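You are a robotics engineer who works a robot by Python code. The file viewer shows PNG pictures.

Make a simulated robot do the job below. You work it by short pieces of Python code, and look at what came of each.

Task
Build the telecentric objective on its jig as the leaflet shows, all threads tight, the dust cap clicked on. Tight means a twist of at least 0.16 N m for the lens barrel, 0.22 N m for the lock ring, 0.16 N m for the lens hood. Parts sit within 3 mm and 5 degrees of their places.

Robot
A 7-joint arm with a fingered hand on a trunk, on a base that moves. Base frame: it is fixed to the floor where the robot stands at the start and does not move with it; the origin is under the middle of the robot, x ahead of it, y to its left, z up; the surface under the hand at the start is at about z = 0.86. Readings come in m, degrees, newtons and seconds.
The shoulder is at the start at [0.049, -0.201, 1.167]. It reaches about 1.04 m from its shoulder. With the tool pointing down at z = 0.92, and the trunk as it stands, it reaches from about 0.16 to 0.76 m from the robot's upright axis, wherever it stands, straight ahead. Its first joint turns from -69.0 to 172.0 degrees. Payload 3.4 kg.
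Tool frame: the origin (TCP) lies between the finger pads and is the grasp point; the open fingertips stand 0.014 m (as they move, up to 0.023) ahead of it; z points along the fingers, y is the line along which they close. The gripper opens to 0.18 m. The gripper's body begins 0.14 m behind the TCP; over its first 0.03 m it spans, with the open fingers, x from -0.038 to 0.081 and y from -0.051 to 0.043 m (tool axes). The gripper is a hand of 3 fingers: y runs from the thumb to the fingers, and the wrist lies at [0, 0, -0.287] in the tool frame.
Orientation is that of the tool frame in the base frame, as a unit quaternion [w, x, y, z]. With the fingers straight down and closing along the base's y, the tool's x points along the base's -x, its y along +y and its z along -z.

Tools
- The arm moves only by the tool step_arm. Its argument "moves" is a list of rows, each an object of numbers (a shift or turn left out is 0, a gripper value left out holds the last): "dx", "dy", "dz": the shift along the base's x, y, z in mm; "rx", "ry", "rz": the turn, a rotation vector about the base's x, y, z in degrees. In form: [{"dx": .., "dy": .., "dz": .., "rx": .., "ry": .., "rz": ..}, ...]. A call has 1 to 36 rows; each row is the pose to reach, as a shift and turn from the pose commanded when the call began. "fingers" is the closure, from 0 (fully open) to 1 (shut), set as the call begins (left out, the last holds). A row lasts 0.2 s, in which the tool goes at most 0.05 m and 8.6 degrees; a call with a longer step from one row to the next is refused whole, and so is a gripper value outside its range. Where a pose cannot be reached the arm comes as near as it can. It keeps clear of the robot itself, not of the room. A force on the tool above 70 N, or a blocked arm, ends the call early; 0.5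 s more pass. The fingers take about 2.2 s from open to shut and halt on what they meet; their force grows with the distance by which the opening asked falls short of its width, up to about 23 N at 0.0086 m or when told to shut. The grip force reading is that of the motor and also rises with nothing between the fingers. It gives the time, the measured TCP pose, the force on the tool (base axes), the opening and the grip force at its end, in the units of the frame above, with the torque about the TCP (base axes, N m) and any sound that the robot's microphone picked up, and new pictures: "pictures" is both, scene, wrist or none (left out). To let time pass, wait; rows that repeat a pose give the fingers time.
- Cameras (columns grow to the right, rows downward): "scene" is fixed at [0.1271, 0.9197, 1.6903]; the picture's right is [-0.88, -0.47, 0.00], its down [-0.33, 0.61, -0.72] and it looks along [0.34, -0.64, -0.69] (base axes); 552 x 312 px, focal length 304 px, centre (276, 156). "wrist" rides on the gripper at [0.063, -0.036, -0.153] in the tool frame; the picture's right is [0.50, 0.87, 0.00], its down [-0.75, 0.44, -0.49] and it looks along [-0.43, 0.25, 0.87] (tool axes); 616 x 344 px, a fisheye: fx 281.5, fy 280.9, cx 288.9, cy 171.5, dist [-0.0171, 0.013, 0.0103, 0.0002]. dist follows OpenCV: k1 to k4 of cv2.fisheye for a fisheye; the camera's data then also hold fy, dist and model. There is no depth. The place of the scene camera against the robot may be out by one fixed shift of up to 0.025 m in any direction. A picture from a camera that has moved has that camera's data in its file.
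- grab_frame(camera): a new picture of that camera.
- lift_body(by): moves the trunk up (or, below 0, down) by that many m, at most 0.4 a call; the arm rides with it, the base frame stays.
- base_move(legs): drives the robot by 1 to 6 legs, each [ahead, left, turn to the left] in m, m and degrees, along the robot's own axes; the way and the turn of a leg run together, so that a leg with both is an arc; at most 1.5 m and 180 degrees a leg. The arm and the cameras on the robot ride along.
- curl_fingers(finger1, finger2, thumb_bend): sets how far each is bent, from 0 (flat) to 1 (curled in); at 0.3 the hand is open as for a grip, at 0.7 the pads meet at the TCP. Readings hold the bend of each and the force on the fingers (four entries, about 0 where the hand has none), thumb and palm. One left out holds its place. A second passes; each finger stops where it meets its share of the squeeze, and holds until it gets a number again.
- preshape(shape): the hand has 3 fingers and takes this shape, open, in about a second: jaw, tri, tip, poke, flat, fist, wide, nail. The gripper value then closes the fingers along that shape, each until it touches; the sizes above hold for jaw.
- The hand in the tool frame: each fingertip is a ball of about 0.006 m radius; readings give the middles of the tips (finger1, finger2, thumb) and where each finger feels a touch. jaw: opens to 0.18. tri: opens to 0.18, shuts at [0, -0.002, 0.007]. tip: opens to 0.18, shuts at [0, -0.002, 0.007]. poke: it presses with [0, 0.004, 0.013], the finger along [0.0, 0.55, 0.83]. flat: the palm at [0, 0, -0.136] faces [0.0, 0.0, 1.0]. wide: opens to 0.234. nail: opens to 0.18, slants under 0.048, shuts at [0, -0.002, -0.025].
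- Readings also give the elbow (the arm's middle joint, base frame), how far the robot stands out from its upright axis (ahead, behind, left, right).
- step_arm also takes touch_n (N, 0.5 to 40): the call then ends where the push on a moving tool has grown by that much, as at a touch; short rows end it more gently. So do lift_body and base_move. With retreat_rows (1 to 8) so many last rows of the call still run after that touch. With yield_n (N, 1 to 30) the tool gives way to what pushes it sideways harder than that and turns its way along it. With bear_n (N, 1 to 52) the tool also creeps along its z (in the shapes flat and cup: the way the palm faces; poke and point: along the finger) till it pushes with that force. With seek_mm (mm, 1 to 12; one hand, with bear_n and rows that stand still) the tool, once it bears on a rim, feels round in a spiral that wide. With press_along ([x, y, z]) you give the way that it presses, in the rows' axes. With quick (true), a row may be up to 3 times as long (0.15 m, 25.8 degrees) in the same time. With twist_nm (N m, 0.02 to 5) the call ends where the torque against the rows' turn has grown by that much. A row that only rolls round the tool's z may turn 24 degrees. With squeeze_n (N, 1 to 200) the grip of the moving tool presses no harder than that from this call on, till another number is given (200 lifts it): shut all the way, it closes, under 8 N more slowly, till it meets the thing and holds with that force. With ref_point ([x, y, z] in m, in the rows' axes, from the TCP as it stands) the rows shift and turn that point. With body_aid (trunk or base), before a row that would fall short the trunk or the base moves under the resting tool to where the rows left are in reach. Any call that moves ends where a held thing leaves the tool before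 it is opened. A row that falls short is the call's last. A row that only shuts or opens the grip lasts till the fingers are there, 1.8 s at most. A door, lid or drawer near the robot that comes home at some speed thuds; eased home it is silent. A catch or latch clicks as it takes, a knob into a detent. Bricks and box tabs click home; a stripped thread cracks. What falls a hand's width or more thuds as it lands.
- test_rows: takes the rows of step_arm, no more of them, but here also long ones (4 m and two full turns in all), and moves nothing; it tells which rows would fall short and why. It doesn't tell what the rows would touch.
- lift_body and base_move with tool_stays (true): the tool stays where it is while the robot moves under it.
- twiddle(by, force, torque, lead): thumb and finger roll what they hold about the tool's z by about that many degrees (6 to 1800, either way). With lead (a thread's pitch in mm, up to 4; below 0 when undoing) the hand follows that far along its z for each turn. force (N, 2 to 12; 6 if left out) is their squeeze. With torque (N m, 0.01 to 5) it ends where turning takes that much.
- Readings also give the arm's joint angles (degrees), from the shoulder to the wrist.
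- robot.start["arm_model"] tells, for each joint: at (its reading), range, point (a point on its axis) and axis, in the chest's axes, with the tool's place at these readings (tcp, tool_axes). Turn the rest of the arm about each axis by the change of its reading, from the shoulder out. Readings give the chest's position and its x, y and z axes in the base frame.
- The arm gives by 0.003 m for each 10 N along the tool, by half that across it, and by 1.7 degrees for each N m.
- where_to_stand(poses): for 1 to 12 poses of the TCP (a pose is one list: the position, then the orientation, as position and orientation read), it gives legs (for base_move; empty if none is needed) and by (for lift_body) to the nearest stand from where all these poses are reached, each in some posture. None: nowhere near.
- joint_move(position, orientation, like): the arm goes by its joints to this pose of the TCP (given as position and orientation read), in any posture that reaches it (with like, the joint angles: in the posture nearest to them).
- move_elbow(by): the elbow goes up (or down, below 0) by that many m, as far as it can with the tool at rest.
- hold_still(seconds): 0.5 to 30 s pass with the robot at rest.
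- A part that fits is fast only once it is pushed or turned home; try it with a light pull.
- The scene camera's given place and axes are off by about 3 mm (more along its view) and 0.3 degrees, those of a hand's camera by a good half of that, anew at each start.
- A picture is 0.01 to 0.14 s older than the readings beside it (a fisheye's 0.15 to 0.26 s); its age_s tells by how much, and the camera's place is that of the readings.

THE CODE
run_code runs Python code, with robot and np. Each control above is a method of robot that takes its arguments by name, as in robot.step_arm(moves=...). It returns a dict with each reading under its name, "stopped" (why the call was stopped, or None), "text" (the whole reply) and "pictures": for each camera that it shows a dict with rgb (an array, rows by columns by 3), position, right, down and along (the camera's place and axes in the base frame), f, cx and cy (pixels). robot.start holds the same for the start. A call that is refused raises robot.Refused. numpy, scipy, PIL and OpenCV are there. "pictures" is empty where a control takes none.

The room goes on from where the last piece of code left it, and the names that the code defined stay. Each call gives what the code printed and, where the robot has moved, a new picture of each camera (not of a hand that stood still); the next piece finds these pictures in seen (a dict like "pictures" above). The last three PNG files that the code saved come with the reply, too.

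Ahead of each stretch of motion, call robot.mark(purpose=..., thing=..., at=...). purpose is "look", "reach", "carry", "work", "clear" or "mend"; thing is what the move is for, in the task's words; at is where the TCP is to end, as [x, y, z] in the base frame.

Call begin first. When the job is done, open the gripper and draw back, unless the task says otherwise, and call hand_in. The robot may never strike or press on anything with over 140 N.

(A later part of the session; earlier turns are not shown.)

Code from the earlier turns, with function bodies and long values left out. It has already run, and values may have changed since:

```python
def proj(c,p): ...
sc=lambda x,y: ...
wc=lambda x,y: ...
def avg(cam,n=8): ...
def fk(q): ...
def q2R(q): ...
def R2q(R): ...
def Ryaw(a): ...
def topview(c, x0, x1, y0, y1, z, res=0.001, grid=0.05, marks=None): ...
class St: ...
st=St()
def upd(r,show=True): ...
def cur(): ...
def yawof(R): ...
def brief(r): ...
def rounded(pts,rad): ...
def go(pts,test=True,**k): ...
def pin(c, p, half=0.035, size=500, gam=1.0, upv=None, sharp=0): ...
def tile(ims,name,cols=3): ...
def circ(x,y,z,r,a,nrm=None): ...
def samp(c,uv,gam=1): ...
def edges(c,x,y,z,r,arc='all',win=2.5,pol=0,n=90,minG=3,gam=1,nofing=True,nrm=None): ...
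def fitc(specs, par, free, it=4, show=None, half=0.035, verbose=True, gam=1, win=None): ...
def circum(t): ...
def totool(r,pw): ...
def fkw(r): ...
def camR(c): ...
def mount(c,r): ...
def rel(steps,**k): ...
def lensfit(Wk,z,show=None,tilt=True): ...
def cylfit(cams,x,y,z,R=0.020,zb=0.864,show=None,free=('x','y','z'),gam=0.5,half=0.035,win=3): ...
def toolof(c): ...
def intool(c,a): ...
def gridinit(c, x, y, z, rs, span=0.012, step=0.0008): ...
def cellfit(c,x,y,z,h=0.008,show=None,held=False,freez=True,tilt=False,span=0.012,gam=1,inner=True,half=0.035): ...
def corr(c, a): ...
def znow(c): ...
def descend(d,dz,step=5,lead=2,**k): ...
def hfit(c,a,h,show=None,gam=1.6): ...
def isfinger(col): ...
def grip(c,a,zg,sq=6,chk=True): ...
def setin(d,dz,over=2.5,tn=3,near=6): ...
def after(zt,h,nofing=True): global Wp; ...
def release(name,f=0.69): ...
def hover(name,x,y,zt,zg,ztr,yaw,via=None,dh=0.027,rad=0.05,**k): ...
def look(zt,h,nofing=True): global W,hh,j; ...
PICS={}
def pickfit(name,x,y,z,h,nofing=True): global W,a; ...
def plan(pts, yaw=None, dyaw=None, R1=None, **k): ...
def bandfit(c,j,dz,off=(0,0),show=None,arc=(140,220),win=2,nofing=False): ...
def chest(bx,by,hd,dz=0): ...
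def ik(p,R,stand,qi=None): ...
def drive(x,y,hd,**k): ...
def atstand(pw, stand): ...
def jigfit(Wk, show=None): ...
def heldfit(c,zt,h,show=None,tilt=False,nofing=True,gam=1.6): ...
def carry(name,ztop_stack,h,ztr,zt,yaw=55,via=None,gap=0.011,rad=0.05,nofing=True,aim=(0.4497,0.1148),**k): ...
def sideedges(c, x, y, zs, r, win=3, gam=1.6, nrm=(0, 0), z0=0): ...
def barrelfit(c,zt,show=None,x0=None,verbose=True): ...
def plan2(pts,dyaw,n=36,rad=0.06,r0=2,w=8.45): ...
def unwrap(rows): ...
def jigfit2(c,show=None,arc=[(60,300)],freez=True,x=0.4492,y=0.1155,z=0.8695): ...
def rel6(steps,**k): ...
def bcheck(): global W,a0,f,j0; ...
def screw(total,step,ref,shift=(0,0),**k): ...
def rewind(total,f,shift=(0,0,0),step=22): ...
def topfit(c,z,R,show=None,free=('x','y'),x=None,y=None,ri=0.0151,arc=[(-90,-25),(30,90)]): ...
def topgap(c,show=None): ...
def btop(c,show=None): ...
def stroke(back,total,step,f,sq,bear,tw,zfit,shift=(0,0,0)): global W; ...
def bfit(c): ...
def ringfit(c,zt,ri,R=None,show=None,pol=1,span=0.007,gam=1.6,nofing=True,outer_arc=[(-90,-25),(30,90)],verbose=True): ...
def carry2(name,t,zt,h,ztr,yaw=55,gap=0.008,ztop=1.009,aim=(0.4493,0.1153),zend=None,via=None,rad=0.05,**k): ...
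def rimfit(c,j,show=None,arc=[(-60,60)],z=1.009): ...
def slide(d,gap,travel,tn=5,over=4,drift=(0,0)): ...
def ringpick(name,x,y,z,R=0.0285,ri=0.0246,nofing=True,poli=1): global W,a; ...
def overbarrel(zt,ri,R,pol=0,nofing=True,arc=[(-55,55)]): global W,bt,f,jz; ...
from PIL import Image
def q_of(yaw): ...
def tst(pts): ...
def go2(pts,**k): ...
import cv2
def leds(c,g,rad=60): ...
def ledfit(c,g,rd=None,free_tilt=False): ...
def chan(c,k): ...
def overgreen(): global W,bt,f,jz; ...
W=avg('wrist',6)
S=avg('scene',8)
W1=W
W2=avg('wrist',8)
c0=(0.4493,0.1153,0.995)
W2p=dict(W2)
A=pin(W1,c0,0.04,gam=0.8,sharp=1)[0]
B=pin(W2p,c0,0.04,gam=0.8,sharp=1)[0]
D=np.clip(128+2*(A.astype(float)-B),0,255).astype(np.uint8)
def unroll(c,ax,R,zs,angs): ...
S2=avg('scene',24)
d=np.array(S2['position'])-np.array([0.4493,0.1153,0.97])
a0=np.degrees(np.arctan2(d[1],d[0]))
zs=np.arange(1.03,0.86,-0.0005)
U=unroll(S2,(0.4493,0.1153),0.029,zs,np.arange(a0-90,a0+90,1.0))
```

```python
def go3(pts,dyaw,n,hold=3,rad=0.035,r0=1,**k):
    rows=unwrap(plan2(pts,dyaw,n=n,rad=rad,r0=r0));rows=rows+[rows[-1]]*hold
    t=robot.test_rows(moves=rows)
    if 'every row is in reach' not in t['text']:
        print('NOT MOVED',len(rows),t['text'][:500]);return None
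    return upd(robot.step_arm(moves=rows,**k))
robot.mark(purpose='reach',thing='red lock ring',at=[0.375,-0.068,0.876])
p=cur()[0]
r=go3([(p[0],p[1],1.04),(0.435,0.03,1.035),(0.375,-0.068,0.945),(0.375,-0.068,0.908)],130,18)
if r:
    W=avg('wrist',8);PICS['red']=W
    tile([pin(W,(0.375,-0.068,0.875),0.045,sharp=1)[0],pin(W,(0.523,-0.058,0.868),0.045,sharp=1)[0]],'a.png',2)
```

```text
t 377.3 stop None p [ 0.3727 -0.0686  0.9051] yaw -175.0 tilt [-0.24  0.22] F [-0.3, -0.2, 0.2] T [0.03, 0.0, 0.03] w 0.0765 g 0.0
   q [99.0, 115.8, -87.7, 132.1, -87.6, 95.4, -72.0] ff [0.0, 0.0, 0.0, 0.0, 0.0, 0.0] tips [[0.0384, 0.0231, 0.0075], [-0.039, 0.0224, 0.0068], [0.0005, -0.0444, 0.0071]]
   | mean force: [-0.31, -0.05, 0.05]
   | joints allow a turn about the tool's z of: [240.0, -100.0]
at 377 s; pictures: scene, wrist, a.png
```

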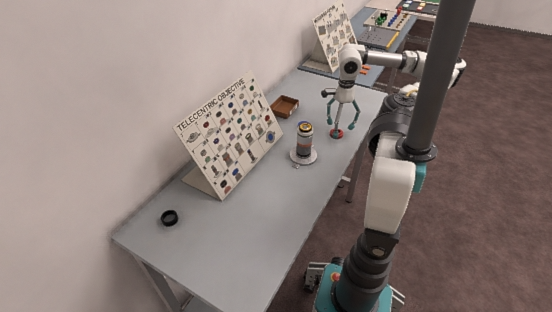

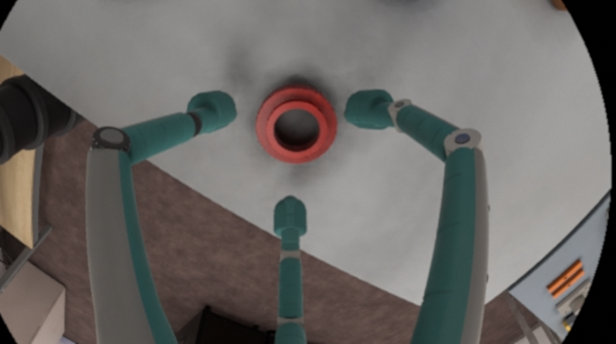

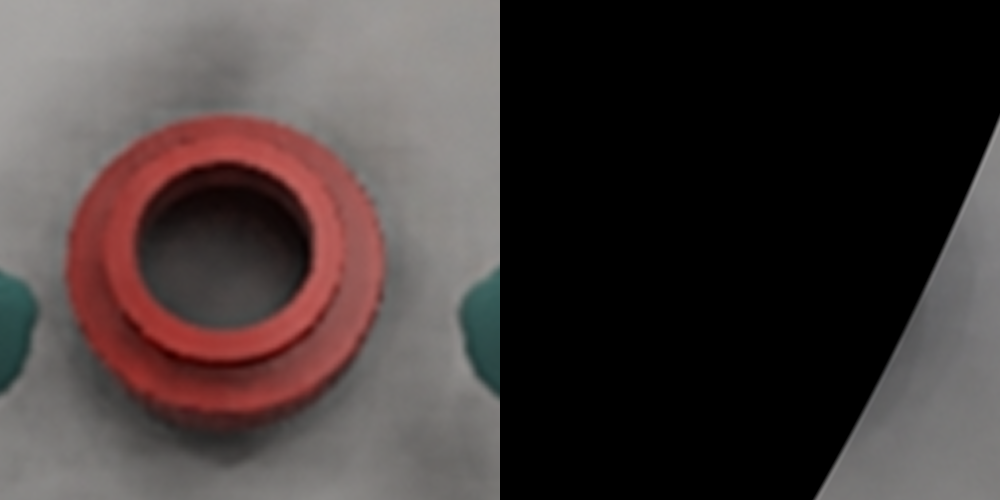

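```python
def redch(c):
    d=dict(c);im=c['rgb'].astype(float);g=np.clip(128+1.2*(im[...,0]-0.5*(im[...,1]+im[...,2])),0,255);d['rgb']=np.repeat(g[...,None],3,2).astype(np.uint8);d['f32']=d['rgb'].astype(np.float32);return d
Wr=chan(W,0);Wr['f32']=Wr['rgb'].astype(np.float32);Wg2=chan(W,1);Wg2['f32']=Wg2['rgb'].astype(np.float32)
x,y=gridinit(W,0.375,-0.068,0.881,[(0.015,0,0,360),(0.0205,0,100,260)],0.008,0.0005);print(x,y)
sh=[]
sp=[dict(c=Wr,r='ri',z='z',pol=1,minG=1,win=2),dict(c=Wr,r='Rn',z='z',arc=[(80,280)],pol=-1,minG=1,win=2),
    dict(c=Wg2,r='R',z='zb',arc=[(-90,90)],pol=1,minG=1,win=2.5),dict(c=Wr,r='R',z='zb',arc=[(140,220)],pol=-1,minG=1,win=2),dict(c=Wg2,r='R',z=0.8604,arc=[(150,210)],pol=1,minG=0.5,win=2.5)]
a=fitc(sp,dict(x=x,y=y,z=0.881,zb=0.8745,R=0.0285,Rn=0.0205,ri=0.015),['x','y','z','zb','R','Rn','ri'],it=6,show=sh,half=0.042)
print(intool(W,a)*1000,toolof(W)[0]);tile(sh,'a.png',2)
```

```text
0.3785 -0.07100000000000001
{'x': 0.37903, 'y': -0.07067, 'z': 0.88278, 'zb': 0.87656, 'R': 0.02814, 'Rn': 0.02056, 'ri': 0.01556} n [90, 51, 46, 21, 10] med|res| px 0.10
[ 7.1361  2.4717 22.683 ] [ 0.3717 -0.0688  0.9055]
at 377 s; pictures: a.png
```

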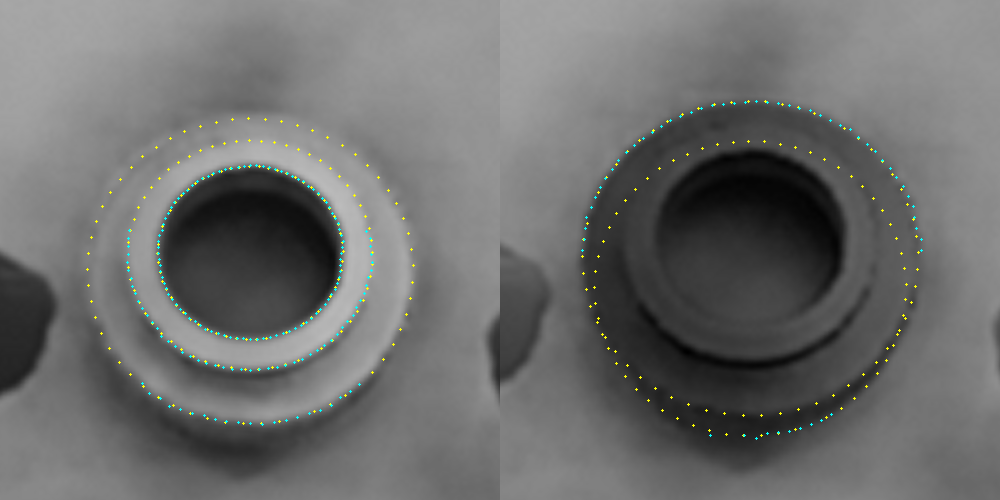

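```python
RED=dict(a)
ok=grip(W,a,0.8768,7)
def redfit(c,ztn,show=None,verbose=True,span=0.007,g=None):
    p,Rt=toolof(c)
    if g is None: g=p+Rt@np.array([0,0.002,ztn])
    Wr=chan(c,0);Wr['f32']=Wr['rgb'].astype(np.float32);Wg=chan(c,1);Wg['f32']=Wg['rgb'].astype(np.float32);Wk=redch(c)
    x,y=gridinit(Wk,g[0],g[1],g[2],[(0.01556,0,0,360),(0.0206,0,100,260)],span,0.0004)
    sp=[dict(c=Wk,r='ri',pol=1,minG=1,win=2,nofing=False,arc=[(70,290)]),dict(c=Wr,r='ri',pol=1,minG=1,win=2,nofing=False,arc=[(-70,70)]),dict(c=Wr,r='Rn',arc=[(90,270)],pol=-1,minG=1,win=2,nofing=False),
        dict(c=Wg,r='R',z=lambda p:p['z']-0.0062,arc=[(-90,-25),(25,90)],pol=1,minG=1,win=2.2,nofing=False)]
    f=fitc(sp,dict(x=x,y=y,z=g[2],R=0.02814,Rn=0.02056,ri=0.01556,nx=0,ny=0),['x','y'],it=6,verbose=False,show=show,half=0.042)
    b=fitc(sp,f,['x','y','z'],it=4,verbose=False);b2=fitc(sp,b,['x','y','z','nx','ny'],it=4,verbose=False)
    if verbose: print('red fixed z',intool(c,f)*1000,'scale',intool(c,b)*1000,'tilt',np.degrees([b2['nx'],b2['ny']]).round(1),'base',np.array([f['x'],f['y'],f['z']]))
    return f
if ok:
    W=avg('wrist',8);p,Rt=toolof(W);zt_r=0.5*(p[2]+cur()[0][2])-0.8828;print(p,zt_r);sh=[]
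    f=redfit(W,zt_r,sh);print(circum(st.r['fingertips']));tile(sh,'a.png',3)
```

```text
corr [ 8.0788 -1.2661]
t 379.1 stop None p [ 0.3822 -0.0691  0.8786] yaw -175.1 tilt [-0.24  0.22] F [0.4, 0.2, 0.3] T [-0.03, -0.01, -0.01] w 0.0765 g 0.1
   q [99.0, 114.6, -93.2, 131.0, -91.2, 91.4, -71.9] ff [0.0, 0.0, 0.1, 0.0, 0.0, 0.0] tips [[0.0384, 0.0231, 0.0075], [-0.039, 0.0224, 0.0068], [0.0005, -0.0444, 0.0071]]
   | joints allow a turn about the tool's z of: [240.0, -100.0]
still there? 0.90
t 380.6 stop None p [ 0.3821 -0.0692  0.8784] yaw -175.1 tilt [-0.24  0.22] F [-0.1, -0.6, 0.4] T [-0.03, -0.04, 0.02] w 0.0527 g 6.7
   q [99.0, 114.6, -93.2, 131.0, -91.2, 91.4, -71.9] ff [4.8, 5.7, 0.1, 0.0, 5.4, 0.0] tips [[0.0281, 0.0162, 0.0067], [-0.0291, 0.0176, 0.0068], [0.0009, -0.0311, 0.0074]]
   | mean force: [0.03, 0.04, 0.15]
   | touch: [[0.0235, 0.0127, 0.0062], [-0.0262, 0.0148, 0.0074], [-0.0025, -0.0264, 0.0069]]
   | joints allow a turn about the tool's z of: [240.0, -100.0]
[ 0.3806 -0.0699  0.8785] -0.004342382295050795
red fixed z [-0.103   1.2689 -4.3409] scale [ 0.0322  1.177  -4.6706] tilt [ 0.9 -0.4] base [ 0.3806 -0.0712  0.8829]
(array([-0.0009,  0.0014]), np.float64(0.03254272553997329))
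at 381 s; pictures: scene, wrist, a.png
```

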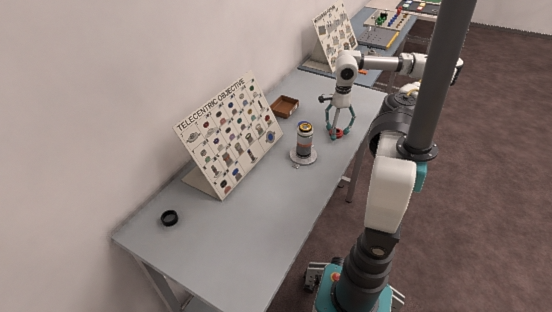

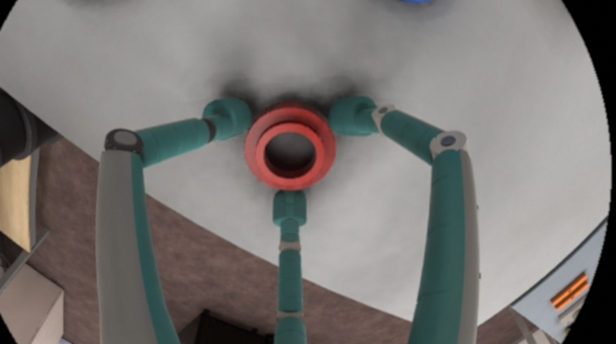

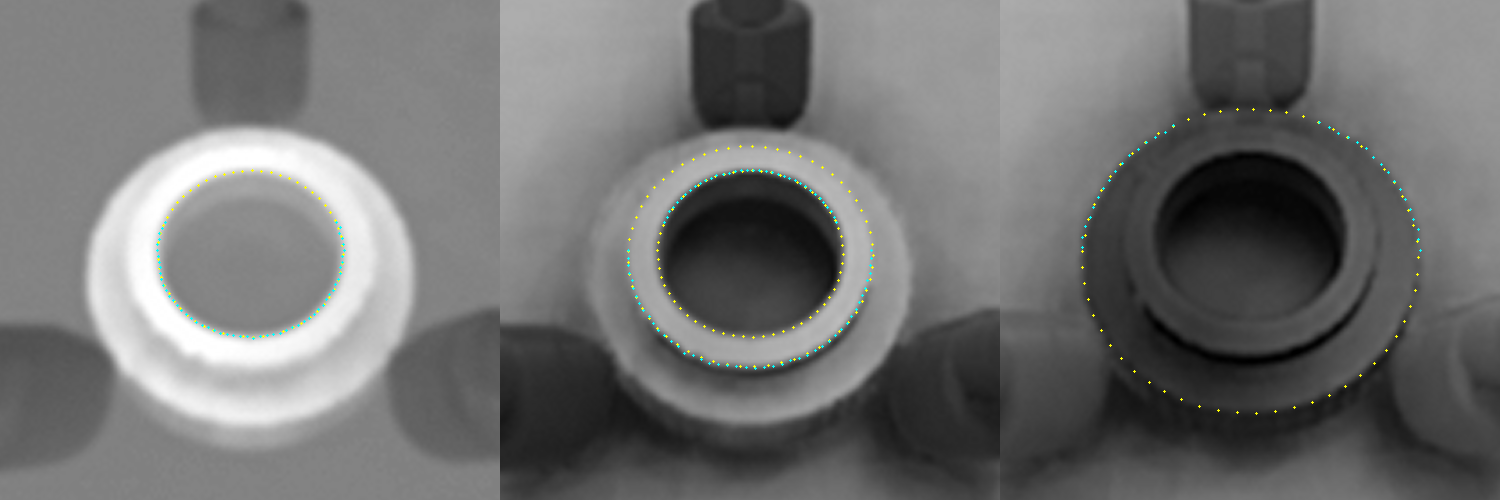

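```python
t=intool(W,f).copy();t[2]=0;zt_r=-0.0044
yaw_t=316;o=Ryaw(yaw_t)@(t-np.array([0.0003,0.00105,0]));
# true axis: where the rings were seated, less the camera's offset at that yaw
AX=np.array([0.4490,0.1155])-(Ryaw(55)@np.array([0.0003,0.00105,0]))[:2];print(AX)
x,y=AX[0]-o[0],AX[1]-o[1]
robot.mark(purpose='carry',thing='red lock ring',at=[float(x),float(y),1.02])
p=cur()[0]
r=go3([(p[0],p[1],0.94),(0.435,0.025,1.046),(x,y,1.046),(x,y,1.034)],131,19,r0=2)
if r:
    W=avg('wrist',8);sh=[];f=redfit(W,zt_r,sh)
    jz=jigfit2(W,sh,arc=[(105,160),(200,255)]);print('jig - ring',(jz['x']-f['x'])*1000,(jz['y']-f['y'])*1000)
    sh.append(pin(W,(jz['x'],jz['y'],1.012),0.04,gam=0.7,sharp=1)[0]);tile(sh[1:],'a.png',4)
```

```text
[0.45   0.1151]
t 385.5 stop None p [0.4515 0.1153 1.0353] yaw -44.0 tilt [-0.06  0.15] F [1.0, -0.5, -1.0] T [0.02, -0.01, -0.01] w 0.0525 g 7.2
   q [104.6, 72.7, -73.5, 127.5, -71.7, 108.1, -161.3] ff [5.4, 7.3, 0.0, 0.0, 6.4, 0.1] tips [[0.0274, 0.0157, 0.0066], [-0.0301, 0.0167, 0.0075], [0.0009, -0.0311, 0.0074]]
   | mean force: [0.06, 0.33, -0.28]
   | touch: [[0.0235, 0.0134, 0.0069], [-0.0262, 0.015, 0.0065], [-0.001, -0.0268, 0.007]]
   | joints allow a turn about the tool's z of: [330.0, -10.0]
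red fixed z [-0.0137  1.6377 -4.4007] scale [-0.0454  1.6737 -4.2996] tilt [-1.   0.7] base [0.4511 0.1151 1.0402]
{'x': 0.44957, 'y': 0.11465, 'z': 0.86845, 'R': 0.055} n [28] med|res| px 0.05
jig - ring -1.557389942516918 -0.4222932424424175
at 385 s; pictures: scene, wrist, a.png
```

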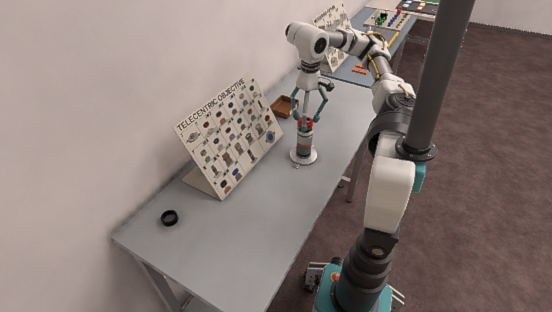

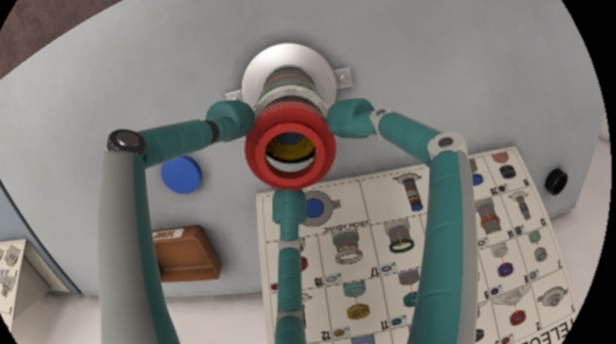

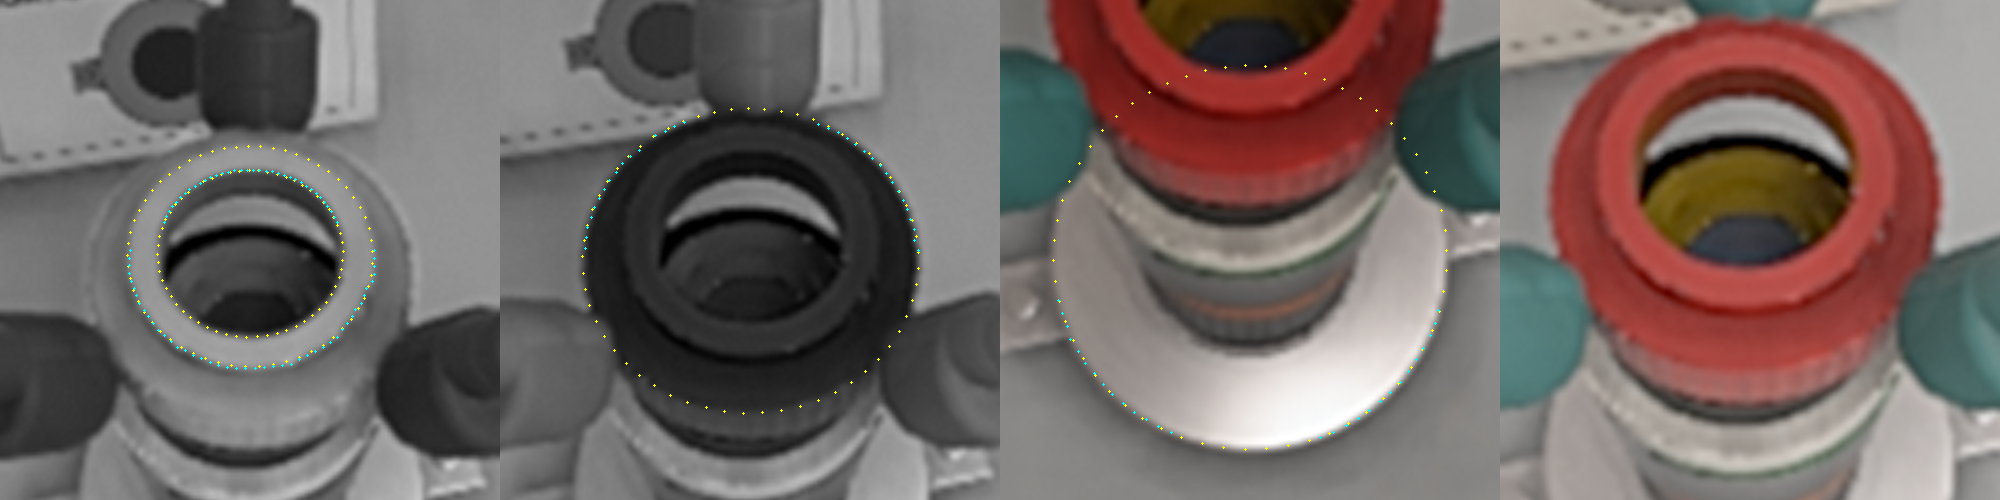

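```python
dzc=float(np.clip(jz['z']-0.8695,-0.002,0.002))*0.7;sh=[]
bt=rimfit(W,jz,sh,arc=[(-32,32)],z=1.009+dzc)
sp=[dict(c=W,r='R',z=1.009+dzc,arc=[(-32,32)],pol=1,minG=2,win=2.5,nofing=False),dict(c=W,r='R',z='zw',arc=[(145,215)],pol=1,minG=2,win=2.5,nofing=False)]
b2=fitc(sp,dict(x=bt['x'],y=bt['y'],zw=0.998+dzc,R=0.0238),['x','y','zw'],it=6,show=sh,half=0.04)
for n,o in (('jig',jz),('rim',bt),('both',b2)): print(n,'- ring',round((o['x']-f['x'])*1000,2),round((o['y']-f['y'])*1000,2))
print('gap',(f['z']-0.0224-1.009-dzc)*1000);tile(sh,'a.png',2)
```

```text
{'x': 0.44967, 'y': 0.11612, 'z': 1.00826, 'R': 0.0238} n [17] med|res| px 0.11
{'x': 0.44929, 'y': 0.11643, 'zw': 0.99491, 'R': 0.0238} n [17, 18] med|res| px 0.10
jig - ring -1.56 -0.42
rim - ring -1.46 1.05
both - ring -1.84 1.36
gap 9.532479813694827
at 385 s; pictures: a.png
```

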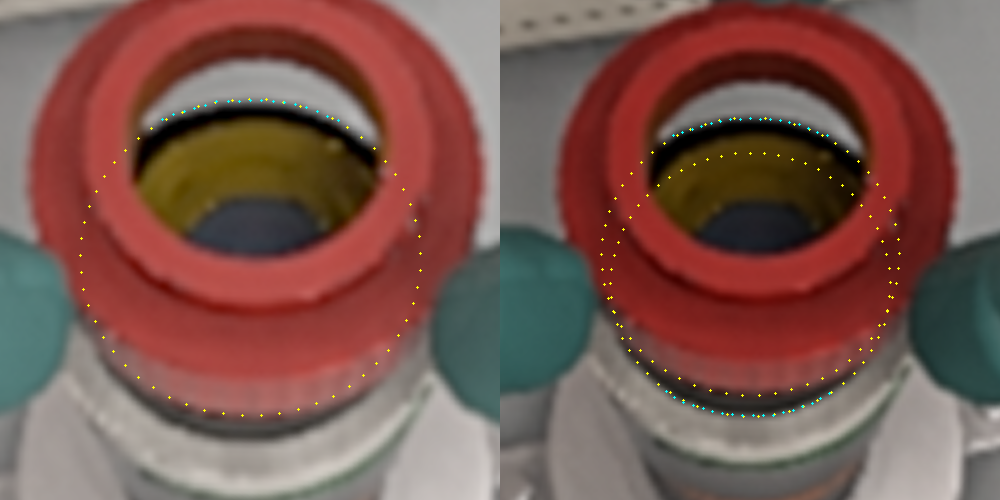

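```python
z0=znow(W)
zs=[1.5,3,5,7,8.6,10.2,11.8,13.4,15,16.6,18.2,19.8,21.4,23]
r=rel([(-1.35*min(1,(i+1)/2),0.9*min(1,(i+1)/2),-z) for i,z in enumerate(zs)],touch_n=3.5)
W=avg('wrist',8);print('travel',(z0-znow(W))*1000);sh=[];f=redfit(W,zt_r,sh)
jz=jigfit2(W,sh,arc=[(105,160),(200,255)]);print('jig - ring',(jz['x']-f['x'])*1000,(jz['y']-f['y'])*1000)
tile([pin(W,(jz['x'],jz['y'],1.012),0.04,gam=0.7,sharp=1)[0],pin(avg('scene',8),(0.4493,0.1153,0.99),0.07,sharp=1)[0]],'a.png',2)
```

```text
t 387.6 stop stopped in row 8: the force on the tool changed by as much as was asked; the commanded pose now lies on the row's line, as far along as the tool got p [0.4498 0.1165 1.0257] yaw -44.0 tilt [-0.17  0.19] F [-2.2, 0.8, 0.8] T [-0.01, 0.04, -0.03] w 0.0528 g 7.4
   q [103.4, 73.2, -73.7, 128.1, -72.6, 107.2, -161.5] ff [6.7, 5.7, 0.0, 0.2, 6.9, 0.0] tips [[0.0274, 0.0157, 0.0066], [-0.0297, 0.0164, 0.0069], [0.0009, -0.0311, 0.0074]]
   | touch: [[0.0244, 0.0125, 0.0076], [-0.0261, 0.015, 0.0068], [-0.0008, -0.0274, 0.0067]]
   | joints allow a turn about the tool's z of: [330.0, -10.0]
   | stopped in row 8: the force on the tool changed by as much as was asked; the commanded pose now lies on the row's line, as far along as the tool got
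travel 9.864991602157813
red fixed z [ 0.0488  1.6797 -4.4004] scale [ 0.0949  1.6444 -4.5089] tilt [ 1.9 -0.1] base [0.4503 0.1162 1.0301]
{'x': 0.45016, 'y': 0.11613, 'z': 0.86901, 'R': 0.055} n [28] med|res| px 0.10
jig - ring -0.16116799313198316 -0.05744862089582248
at 388 s; pictures: scene, wrist, a.png
```

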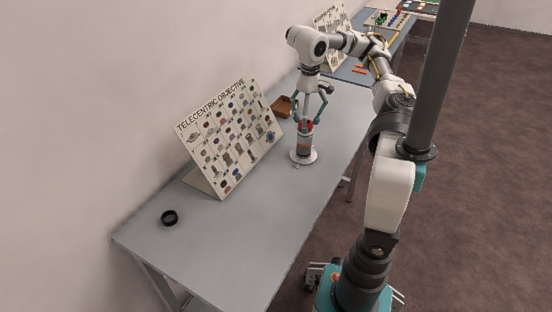

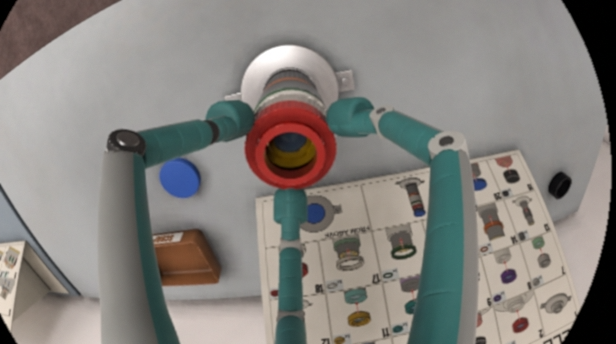

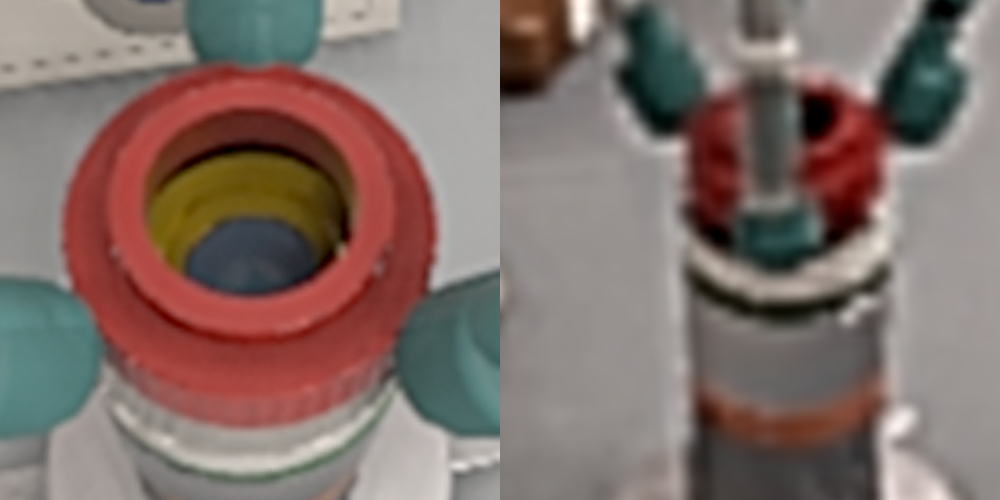

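```python
r=upd(robot.hold_still(seconds=0.5))
W=avg('wrist',10);f=redfit(W,zt_r);sh=[]
def yelch(c):
    d=dict(c);im=c['f32'];g=np.clip(100+1.5*(im[...,1]-im[...,2]),0,255);d['f32']=np.repeat(g[...,None],3,2).astype(np.float32);d['rgb']=d['f32'].astype(np.uint8);return d
def yelfit(c,x,y,z,show=None,R=0.0207,arc=[(-38,38)],free=['x','y']):
    Y=chan(c,1);Y['f32']=np.repeat(c['f32'][...,1:2],3,2)
    return fitc([dict(c=Y,r='R',arc=arc,pol=-1,minG=1.5,win=2.2,nofing=False)],dict(x=x,y=y,z=z,R=R),free,it=6,show=show,half=0.035,gam=0.7)
# yellow ring's outer radius from the earlier picture with the whole rim in view
j2=jigfit2(W2,[],arc=[(105,160),(200,255)]);y0=yelfit(W2,j2['x'],j2['y'],1.009,sh,arc='all',free=['x','y','R']);b0=rimfit(W2,y0,sh,arc=[(-120,120)],z=1.009)
zb=f['z']-0.0224+0.0004
y1=yelfit(W,f['x'],f['y'],zb,sh,R=y0['R']);print('yellow - ring',(y1['x']-f['x'])*1000,(y1['y']-f['y'])*1000,' rim - yellow',(b0['x']-y0['x'])*1000,(b0['y']-y0['y'])*1000)
tile(sh,'a.png',3)
```

```text
t 388.1 stop None p [0.4497 0.1167 1.0257] yaw -44.0 tilt [-0.17  0.19] F [-1.6, 0.1, 0.7] T [0.0, 0.06, 0.04] w 0.0529 g 7.3
   q [103.5, 73.1, -73.7, 128.2, -72.6, 107.2, -161.4] ff [6.0, 6.0, 0.0, 0.0, 7.0, 0.1] tips [[0.0274, 0.0157, 0.0066], [-0.0297, 0.0164, 0.0069], [0.0009, -0.0311, 0.0074]]
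   | mean force: [-2.04, 0.45, 1.25]
   | touch: [[0.0239, 0.0143, 0.0075], [-0.0259, 0.0147, 0.007], [-0.0007, -0.0273, 0.0064]]
red fixed z [ 0.1088  1.698  -4.4001] scale [ 0.0547  1.7299 -4.2939] tilt [ 1.6 -0.3] base [0.4502 0.1164 1.0301]
{'x': 0.44824, 'y': 0.11544, 'z': 0.86888, 'R': 0.055} n [28] med|res| px 0.01
{'x': 0.44778, 'y': 0.11451, 'z': 1.009, 'R': 0.02009} n [90] med|res| px 0.10
{'x': 0.44788, 'y': 0.11508, 'z': 1.009, 'R': 0.0238} n [57] med|res| px 0.19
{'x': 0.44947, 'y': 0.11645, 'z': 1.00811, 'R': 0.02009} n [20] med|res| px 0.10
yellow - ring -0.6990353397658411 0.0805486843662162  rim - yellow 0.10372403100961103 0.5676410934915416
at 388 s; pictures: scene, wrist, a.png
```

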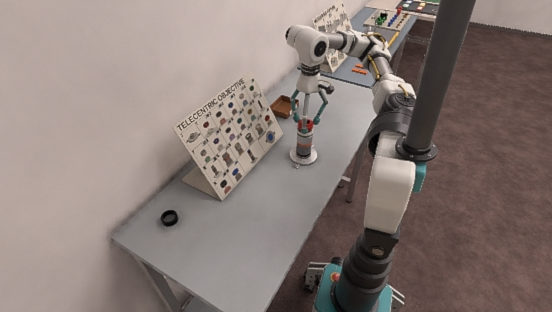

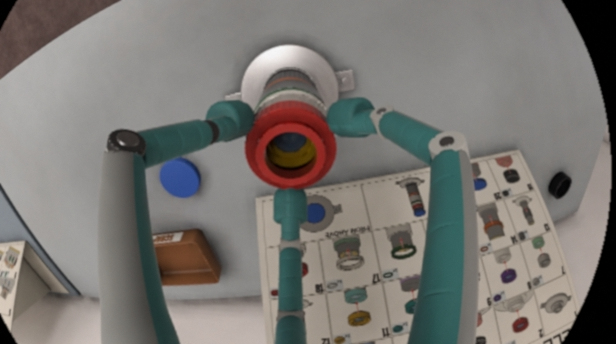

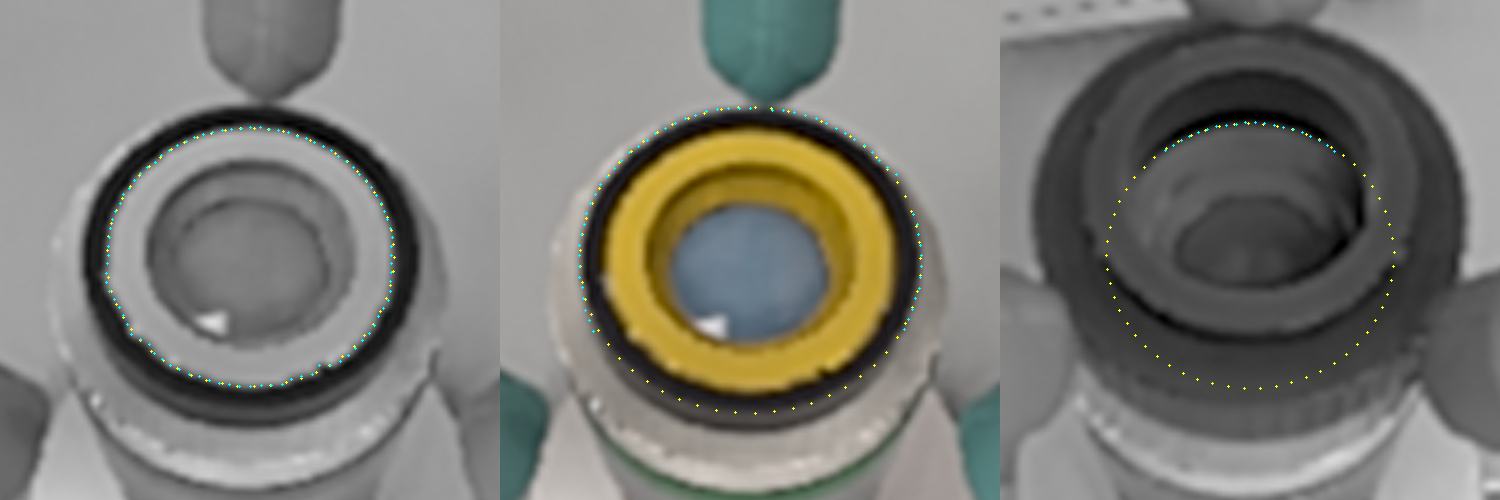

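```python
z1=znow(W)
zs=[0,0.6,1.6,2.8,4.2,5.8,7.4,9,10.6,12]
r=rel([(-0.5,0.12,-z) for i,z in enumerate(zs)],touch_n=4)
W=avg('wrist',8);print('travel',(z1-znow(W))*1000,znow(W))
tile([pin(W,(jz['x'],jz['y'],1.012),0.04,gam=0.7,sharp=1)[0],pin(avg('scene',8),(0.4493,0.1153,0.99),0.07,sharp=1)[0]],'a.png',2)
```

```text
t 390.3 stop stopped in row 8: the force on the tool changed by as much as was asked; the commanded pose now lies on the row's line, as far along as the tool got p [0.4489 0.1152 1.0208] yaw -44.0 tilt [-0.06  0.15] F [-2.4, 0.8, 1.3] T [-0.03, 0.01, 0.03] w 0.0531 g 7.0
   q [102.7, 73.5, -73.8, 128.8, -73.3, 106.6, -161.3] ff [6.4, 6.5, 0.1, 0.0, 6.9, 0.1] tips [[0.0274, 0.0157, 0.0066], [-0.0297, 0.0164, 0.0069], [0.0009, -0.0311, 0.0074]]
   | touch: [[0.0241, 0.0139, 0.0063], [-0.0261, 0.0149, 0.0065], [-0.0018, -0.0272, 0.0073]]
   | joints allow a turn about the tool's z of: [330.0, -10.0]
   | stopped in row 8: the force on the tool changed by as much as was asked; the commanded pose now lies on the row's line, as far along as the tool got
travel 5.55971899064156 1.0201445727321548
at 390 s; pictures: scene, wrist, a.png
```

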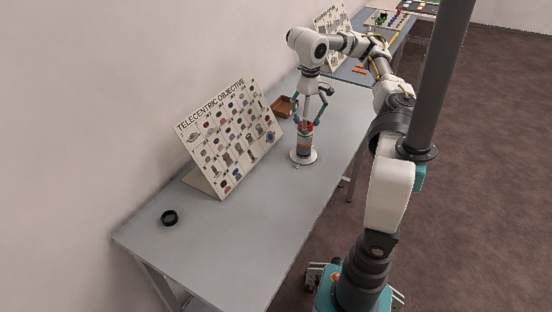

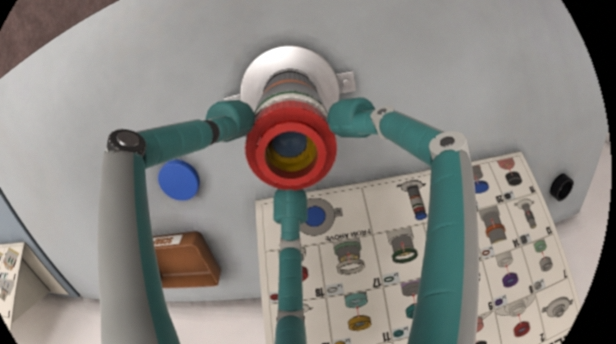

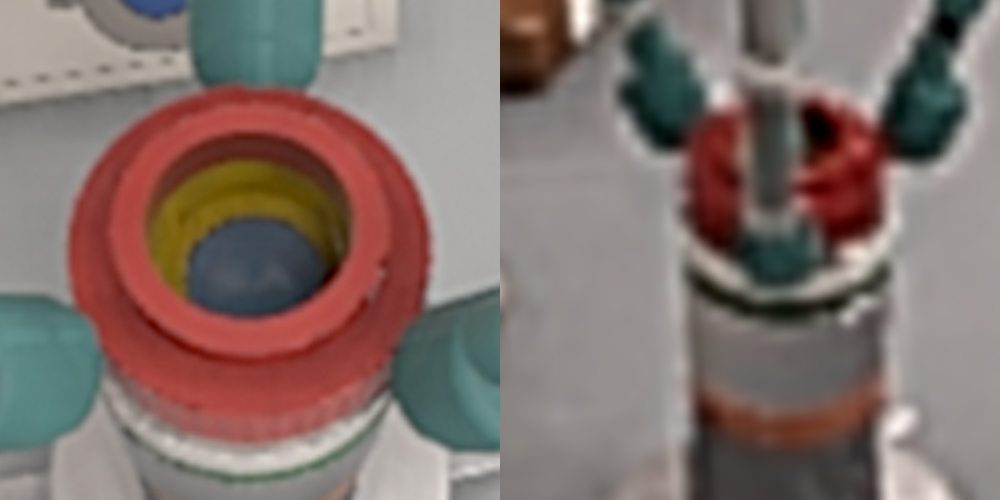

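```python
f=redfit(W,zt_r);t=intool(W,f)[:2]-np.array([0.0003,0.00105]);cc=circum(st.r['fingertips'])[0];ref=0.5*(t+cc);print(t,cc)
p=cur()[0];robot.mark(purpose='work',thing='red lock ring',at=[float(p[0]),float(p[1]),1.016])
zs0=znow(W)
r=screw(300,8.4,ref,shift=(-0.6,0.15),bear_n=3,twist_nm=0.15)
W=avg('wrist',8);print('sunk',(zs0-znow(W))*1000,znow(W))
tile([pin(W,(0.45,0.1153,1.012),0.04,gam=0.7,sharp=1)[0],pin(avg('scene',8),(0.4493,0.1153,0.99),0.07,sharp=1)[0]],'a.png',2)
```

```text
red fixed z [ 0.4175  1.9005 -4.399 ] scale [ 0.7561  1.6722 -5.3509] tilt [0.6 0.7] base [0.4494 0.1166 1.0239]
[0.0001 0.0009] [-0.0013  0.0011]
t 398.2 stop None p [0.4489 0.1143 1.0198] yaw 16.2 tilt [-0.26  0.19] F [-0.7, -1.2, 1.7] T [0.01, -0.03, 0.01] w 0.0524 g 7.0
   q [103.2, 73.6, -74.6, 128.7, -73.2, 106.4, 138.3] ff [6.4, 6.1, 0.0, 0.0, 7.3, 0.1] tips [[0.0274, 0.0157, 0.0066], [-0.0297, 0.0164, 0.0069], [0.0009, -0.0311, 0.0074]]
   | touch: [[0.024, 0.0139, 0.0069], [-0.0267, 0.015, 0.0071], [-0.0008, -0.0273, 0.0071]]
   | joints allow a turn about the tool's z of: [30.0, -310.0]
sunk 0.8613254030971351 1.0192832473290576
at 398 s; pictures: scene, wrist, a.png
```

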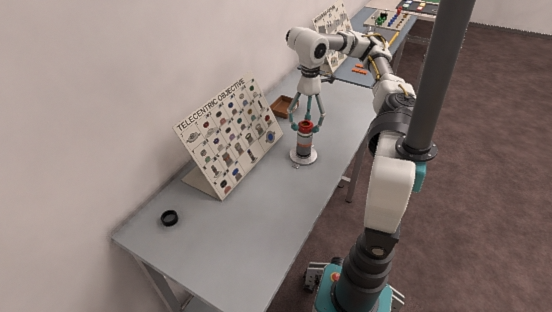

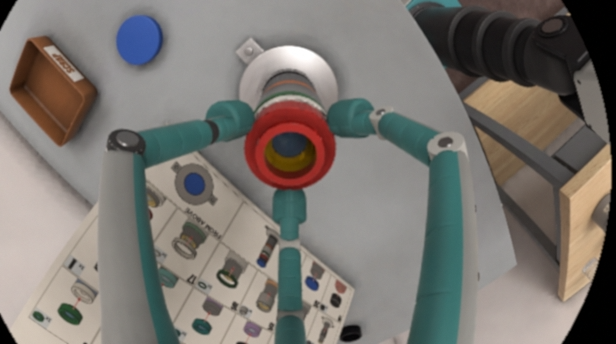

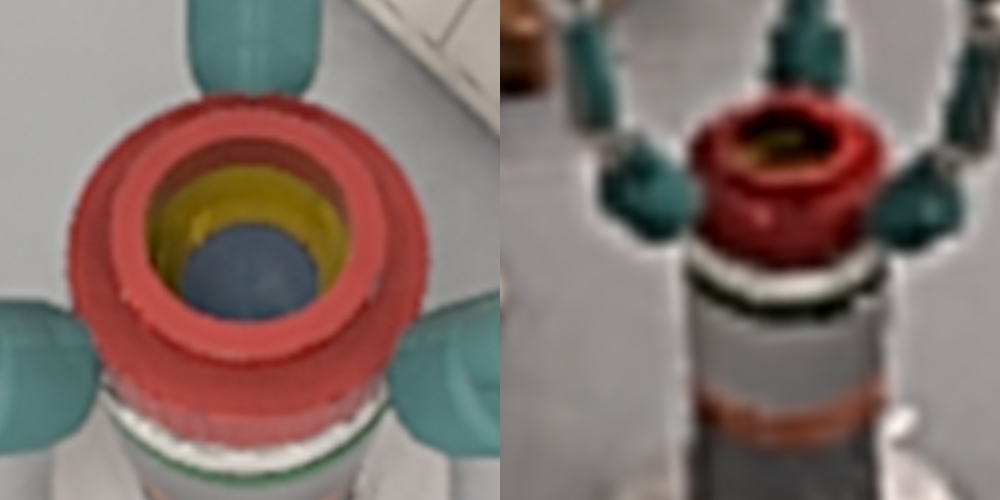

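```python
def zfit_red(c): return redfit(c,zt_r,verbose=False)
zA=znow(W)
r,ref=stroke(302,302,8.4,0.61,7,3,0.15,zfit_red,shift=(-0.1,-0.15,0.3))
W=avg('wrist',8);f=redfit(W,zt_r);print('z',znow(W),'sunk',(zA-znow(W))*1000)
jz=jigfit2(W,[],arc=[(105,160),(200,255)])
tile([pin(W,(0.45,0.1153,1.012),0.04,gam=0.7,sharp=1)[0],pin(avg('scene',8),(0.4493,0.1153,0.99),0.07,sharp=1)[0]],'a.png',2)
```

```text
t 403.5 stop None p [0.4487 0.1158 1.0187] yaw -41.9 tilt [-0.21  0.08] F [-0.2, 0.4, 0.5] T [-0.01, -0.03, 0.0] w 0.0704 g 0.0
   q [90.4, 71.3, -59.7, 128.7, -74.5, 111.1, -161.6] ff [0.1, 0.1, 0.0, 0.0, 0.0, 0.0] tips [[0.0358, 0.0205, 0.0073], [-0.0352, 0.0211, 0.0075], [0.0003, -0.0403, 0.0077]]
   | joints allow a turn about the tool's z of: [330.0, -10.0]
centre [0.0012 0.0015] [0.     0.0031]
t 412.8 stop None p [0.4508 0.1156 1.0174] yaw 15.6 tilt [-0.36  0.07] F [-0.6, -2.5, 1.7] T [0.04, -0.01, 0.04] w 0.052 g 7.1
   q [94.9, 72.1, -65.3, 128.4, -74.4, 109.3, 139.8] ff [6.3, 6.8, 0.0, 0.0, 7.1, 0.0] tips [[0.0278, 0.0169, 0.0066], [-0.0275, 0.016, 0.0063], [0.0004, -0.0291, 0.0071]]
   | touch: [[0.0246, 0.0161, 0.0066], [-0.0248, 0.0132, 0.0067], [-0.0003, -0.026, 0.0055]]
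   | joints allow a turn about the tool's z of: [30.0, -310.0]
red fixed z [ 1.433   2.2964 -4.3929] scale [ 2.2445  1.7879 -6.4719] tilt [ 0.7 -0.2] base [0.449  0.1155 1.0222]
z 1.0175967077479897 sunk 1.686539581067903
{'x': 0.44952, 'y': 0.11543, 'z': 0.8675, 'R': 0.055} n [28] med|res| px 0.10
at 413 s; pictures: scene, wrist, a.png
```

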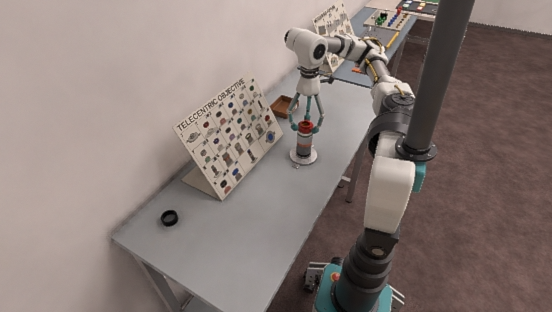

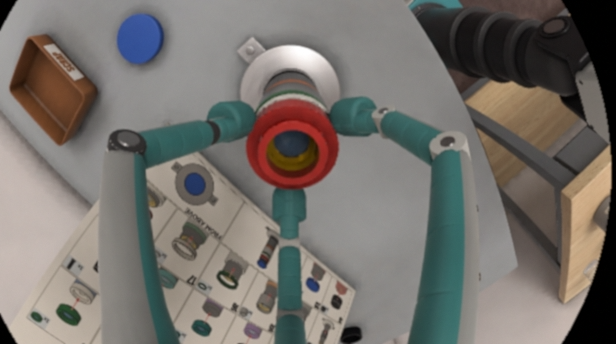

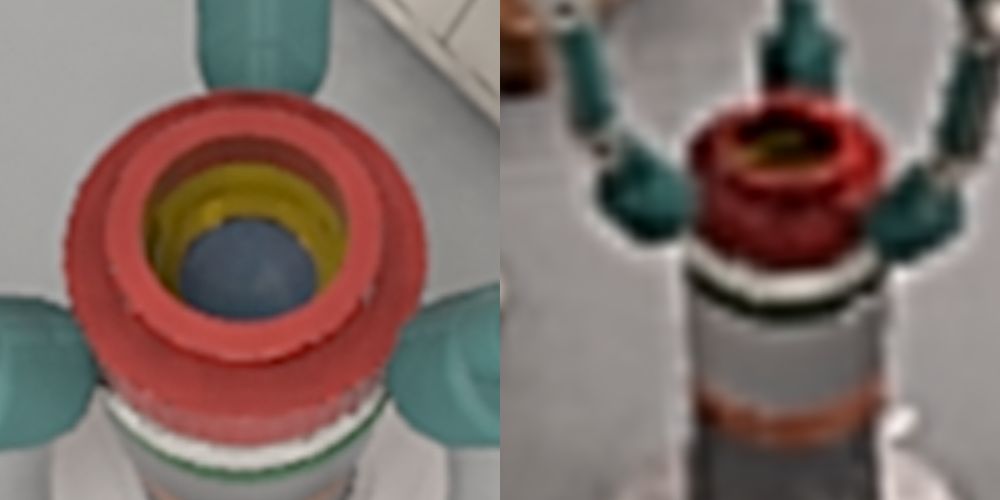

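```python
def cshift(t,back,g0=(-0.0003,0.001),dz=0):
    y=yawof(cur()[1]);F=np.array(st.r.get('mean force',st.r['wrist_force']))
    s=(Ryaw(y)@np.r_[t,0]-Ryaw(y+back)@np.r_[g0,0])[:2]*1000+0.12*F[:2];print('shift',s);return (float(s[0]),float(s[1]),dz)
WR2=W;zA=znow(W)
t=0.5*(intool(W,f)[:2]-np.array([0.0003,0.00105])+circum(st.r['fingertips'])[0])
r,ref=stroke(302,302,8.4,0.61,7,3,0.15,zfit_red,shift=cshift(t,302,dz=0.5))
W=avg('wrist',8);f=redfit(W,zt_r);print('z',znow(W),'sunk',(zA-znow(W))*1000)
tile([pin(WR2,(0.45,0.1153,1.012),0.04,gam=0.7,sharp=1)[0],pin(W,(0.45,0.1153,1.012),0.04,gam=0.7,sharp=1)[0],pin(avg('scene',8),(0.4493,0.1153,0.99),0.07,sharp=1)[0]],'a.png',3)
```

```text
shift [-2.1448  0.5559]
t 418.3 stop None p [0.4482 0.1149 1.0174] yaw -41.9 tilt [-0.12 -0.32] F [0.3, 0.1, -0.5] T [0.03, -0.02, 0.0] w 0.0699 g 0.0
   q [83.6, 69.8, -52.6, 128.8, -76.1, 113.5, -160.9] ff [0.0, 0.0, 0.1, 0.0, 0.0, 0.0] tips [[0.0358, 0.0208, 0.0072], [-0.0346, 0.0207, 0.0078], [-0.0001, -0.0408, 0.0076]]
   | joints allow a turn about the tool's z of: [330.0, -10.0]
centre [0.0007 0.0011] [-0.0001  0.002 ]
t 428.3 stop None p [0.4516 0.1147 1.0141] yaw 16.0 tilt [ 0.03 -0.23] F [-1.3, -2.4, 1.7] T [-0.02, -0.02, 0.02] w 0.0526 g 7.0
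   q [89.9, 71.2, -60.3, 128.9, -75.7, 110.6, 140.4] ff [6.2, 7.1, 0.1, 0.0, 7.2, 0.0] tips [[0.0281, 0.0168, 0.0066], [-0.0285, 0.0163, 0.0073], [0.0, -0.0298, 0.007]]
   | touch: [[0.0247, 0.0142, 0.0072], [-0.0251, 0.0146, 0.0072], [-0.0008, -0.0274, 0.0078]]
   | joints allow a turn about the tool's z of: [30.0, -310.0]
red fixed z [ 0.9202  2.062  -4.4005] scale [ 2.0322  0.9796 -7.9361] tilt [-0.4  0.1] base [0.4485 0.1162 1.0197]
z 1.0147251600033138 sunk 2.8715477446759063
at 428 s; pictures: scene, wrist, a.png
```

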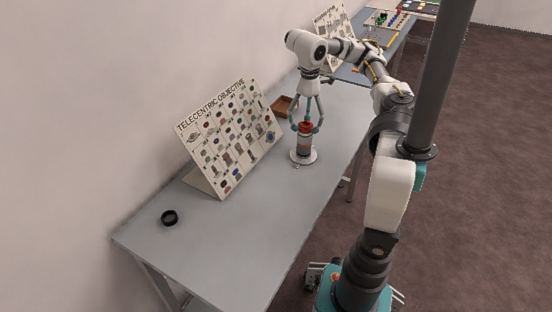

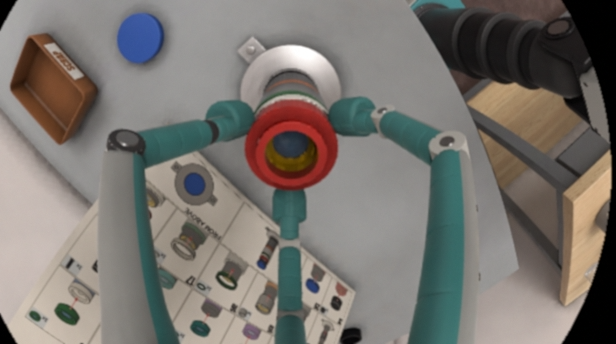

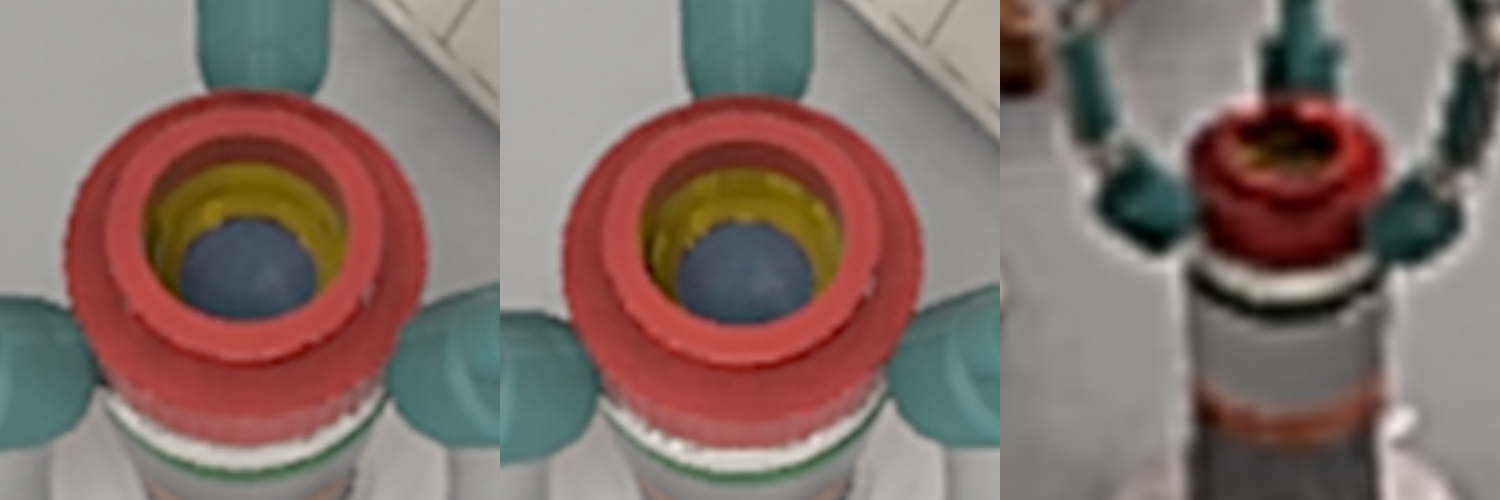

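```python
print(st.r['elbow'])
WR3=W;zt_r=-0.0075;f=redfit(W,zt_r)
t=0.5*(intool(W,f)[:2]-np.array([0.0003,0.00105])+circum(st.r['fingertips'])[0])
zt_r=-0.005
r,ref=stroke(300,302,8.4,0.61,8,2.5,0.15,zfit_red,shift=cshift(t,300,dz=2.5))
W=avg('wrist',8);f=redfit(W,zt_r);print('z',znow(W),st.r['elbow'])
tile([pin(WR3,(0.45,0.1153,1.012),0.04,gam=0.7,sharp=1)[0],pin(W,(0.45,0.1153,1.012),0.04,gam=0.7,sharp=1)[0],pin(avg('scene',8),(0.4493,0.1153,0.99),0.07,sharp=1)[0]],'a.png',3)
```

```text
[0.3447, -0.1927, 1.1769]
red fixed z [ 1.8793  1.0773 -7.4962] scale [ 2.0381  0.9721 -7.9507] tilt [-0.3  0. ] base [0.4479 0.115  1.0228]
shift [-2.0726 -0.0244]
t 433.9 stop None p [0.4478 0.1164 1.0167] yaw -44.0 tilt [ 0.06 -0.15] F [-0.6, -0.5, -0.6] T [0.02, -0.01, 0.01] w 0.0702 g 0.0
   q [86.2, 70.4, -55.2, 129.1, -75.5, 112.4, -158.9] ff [0.1, 0.0, 0.0, 0.1, 0.1, 0.0] tips [[0.0358, 0.0202, 0.0069], [-0.0361, 0.0218, 0.0072], [-0.0002, -0.0405, 0.0064]]
   | joints allow a turn about the tool's z of: [330.0, -10.0]
centre [-0.0002  0.0005] [-0.0007  0.0014]
t 441.3 stop stopped in row 26: the torque grew by the amount asked; the commanded pose is now the measured one p [0.4516 0.1155 1.015 ] yaw 109.8 tilt [-0.03  0.16] F [1.5, -2.4, 1.3] T [-0.04, -0.01, 0.07] w 0.0536 g 7.8
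   q [89.6, 71.5, -59.6, 128.8, -75.3, 110.5, 46.3] ff [7.2, 7.0, 0.0, 0.0, 7.5, 0.1] tips [[0.0285, 0.0162, 0.0073], [-0.0285, 0.0157, 0.0063], [0.0005, -0.032, 0.0052]]
   | touch: [[0.0239, 0.0141, 0.0072], [-0.0258, 0.0145, 0.0061], [0.0005, -0.0283, 0.0061]]
   | joints allow a turn about the tool's z of: [130.0, -210.0]
   | stopped in row 26: the torque grew by the amount asked; the commanded pose is now the measured one
red fixed z [ 0.7429  1.404  -5.0035] scale [ 1.6774  0.7794 -7.4208] tilt [0.3 0.4] base [0.4494 0.115  1.0191]
z 1.0145484485650242 [0.3462, -0.1924, 1.1728]
at 441 s; pictures: scene, wrist, a.png
```

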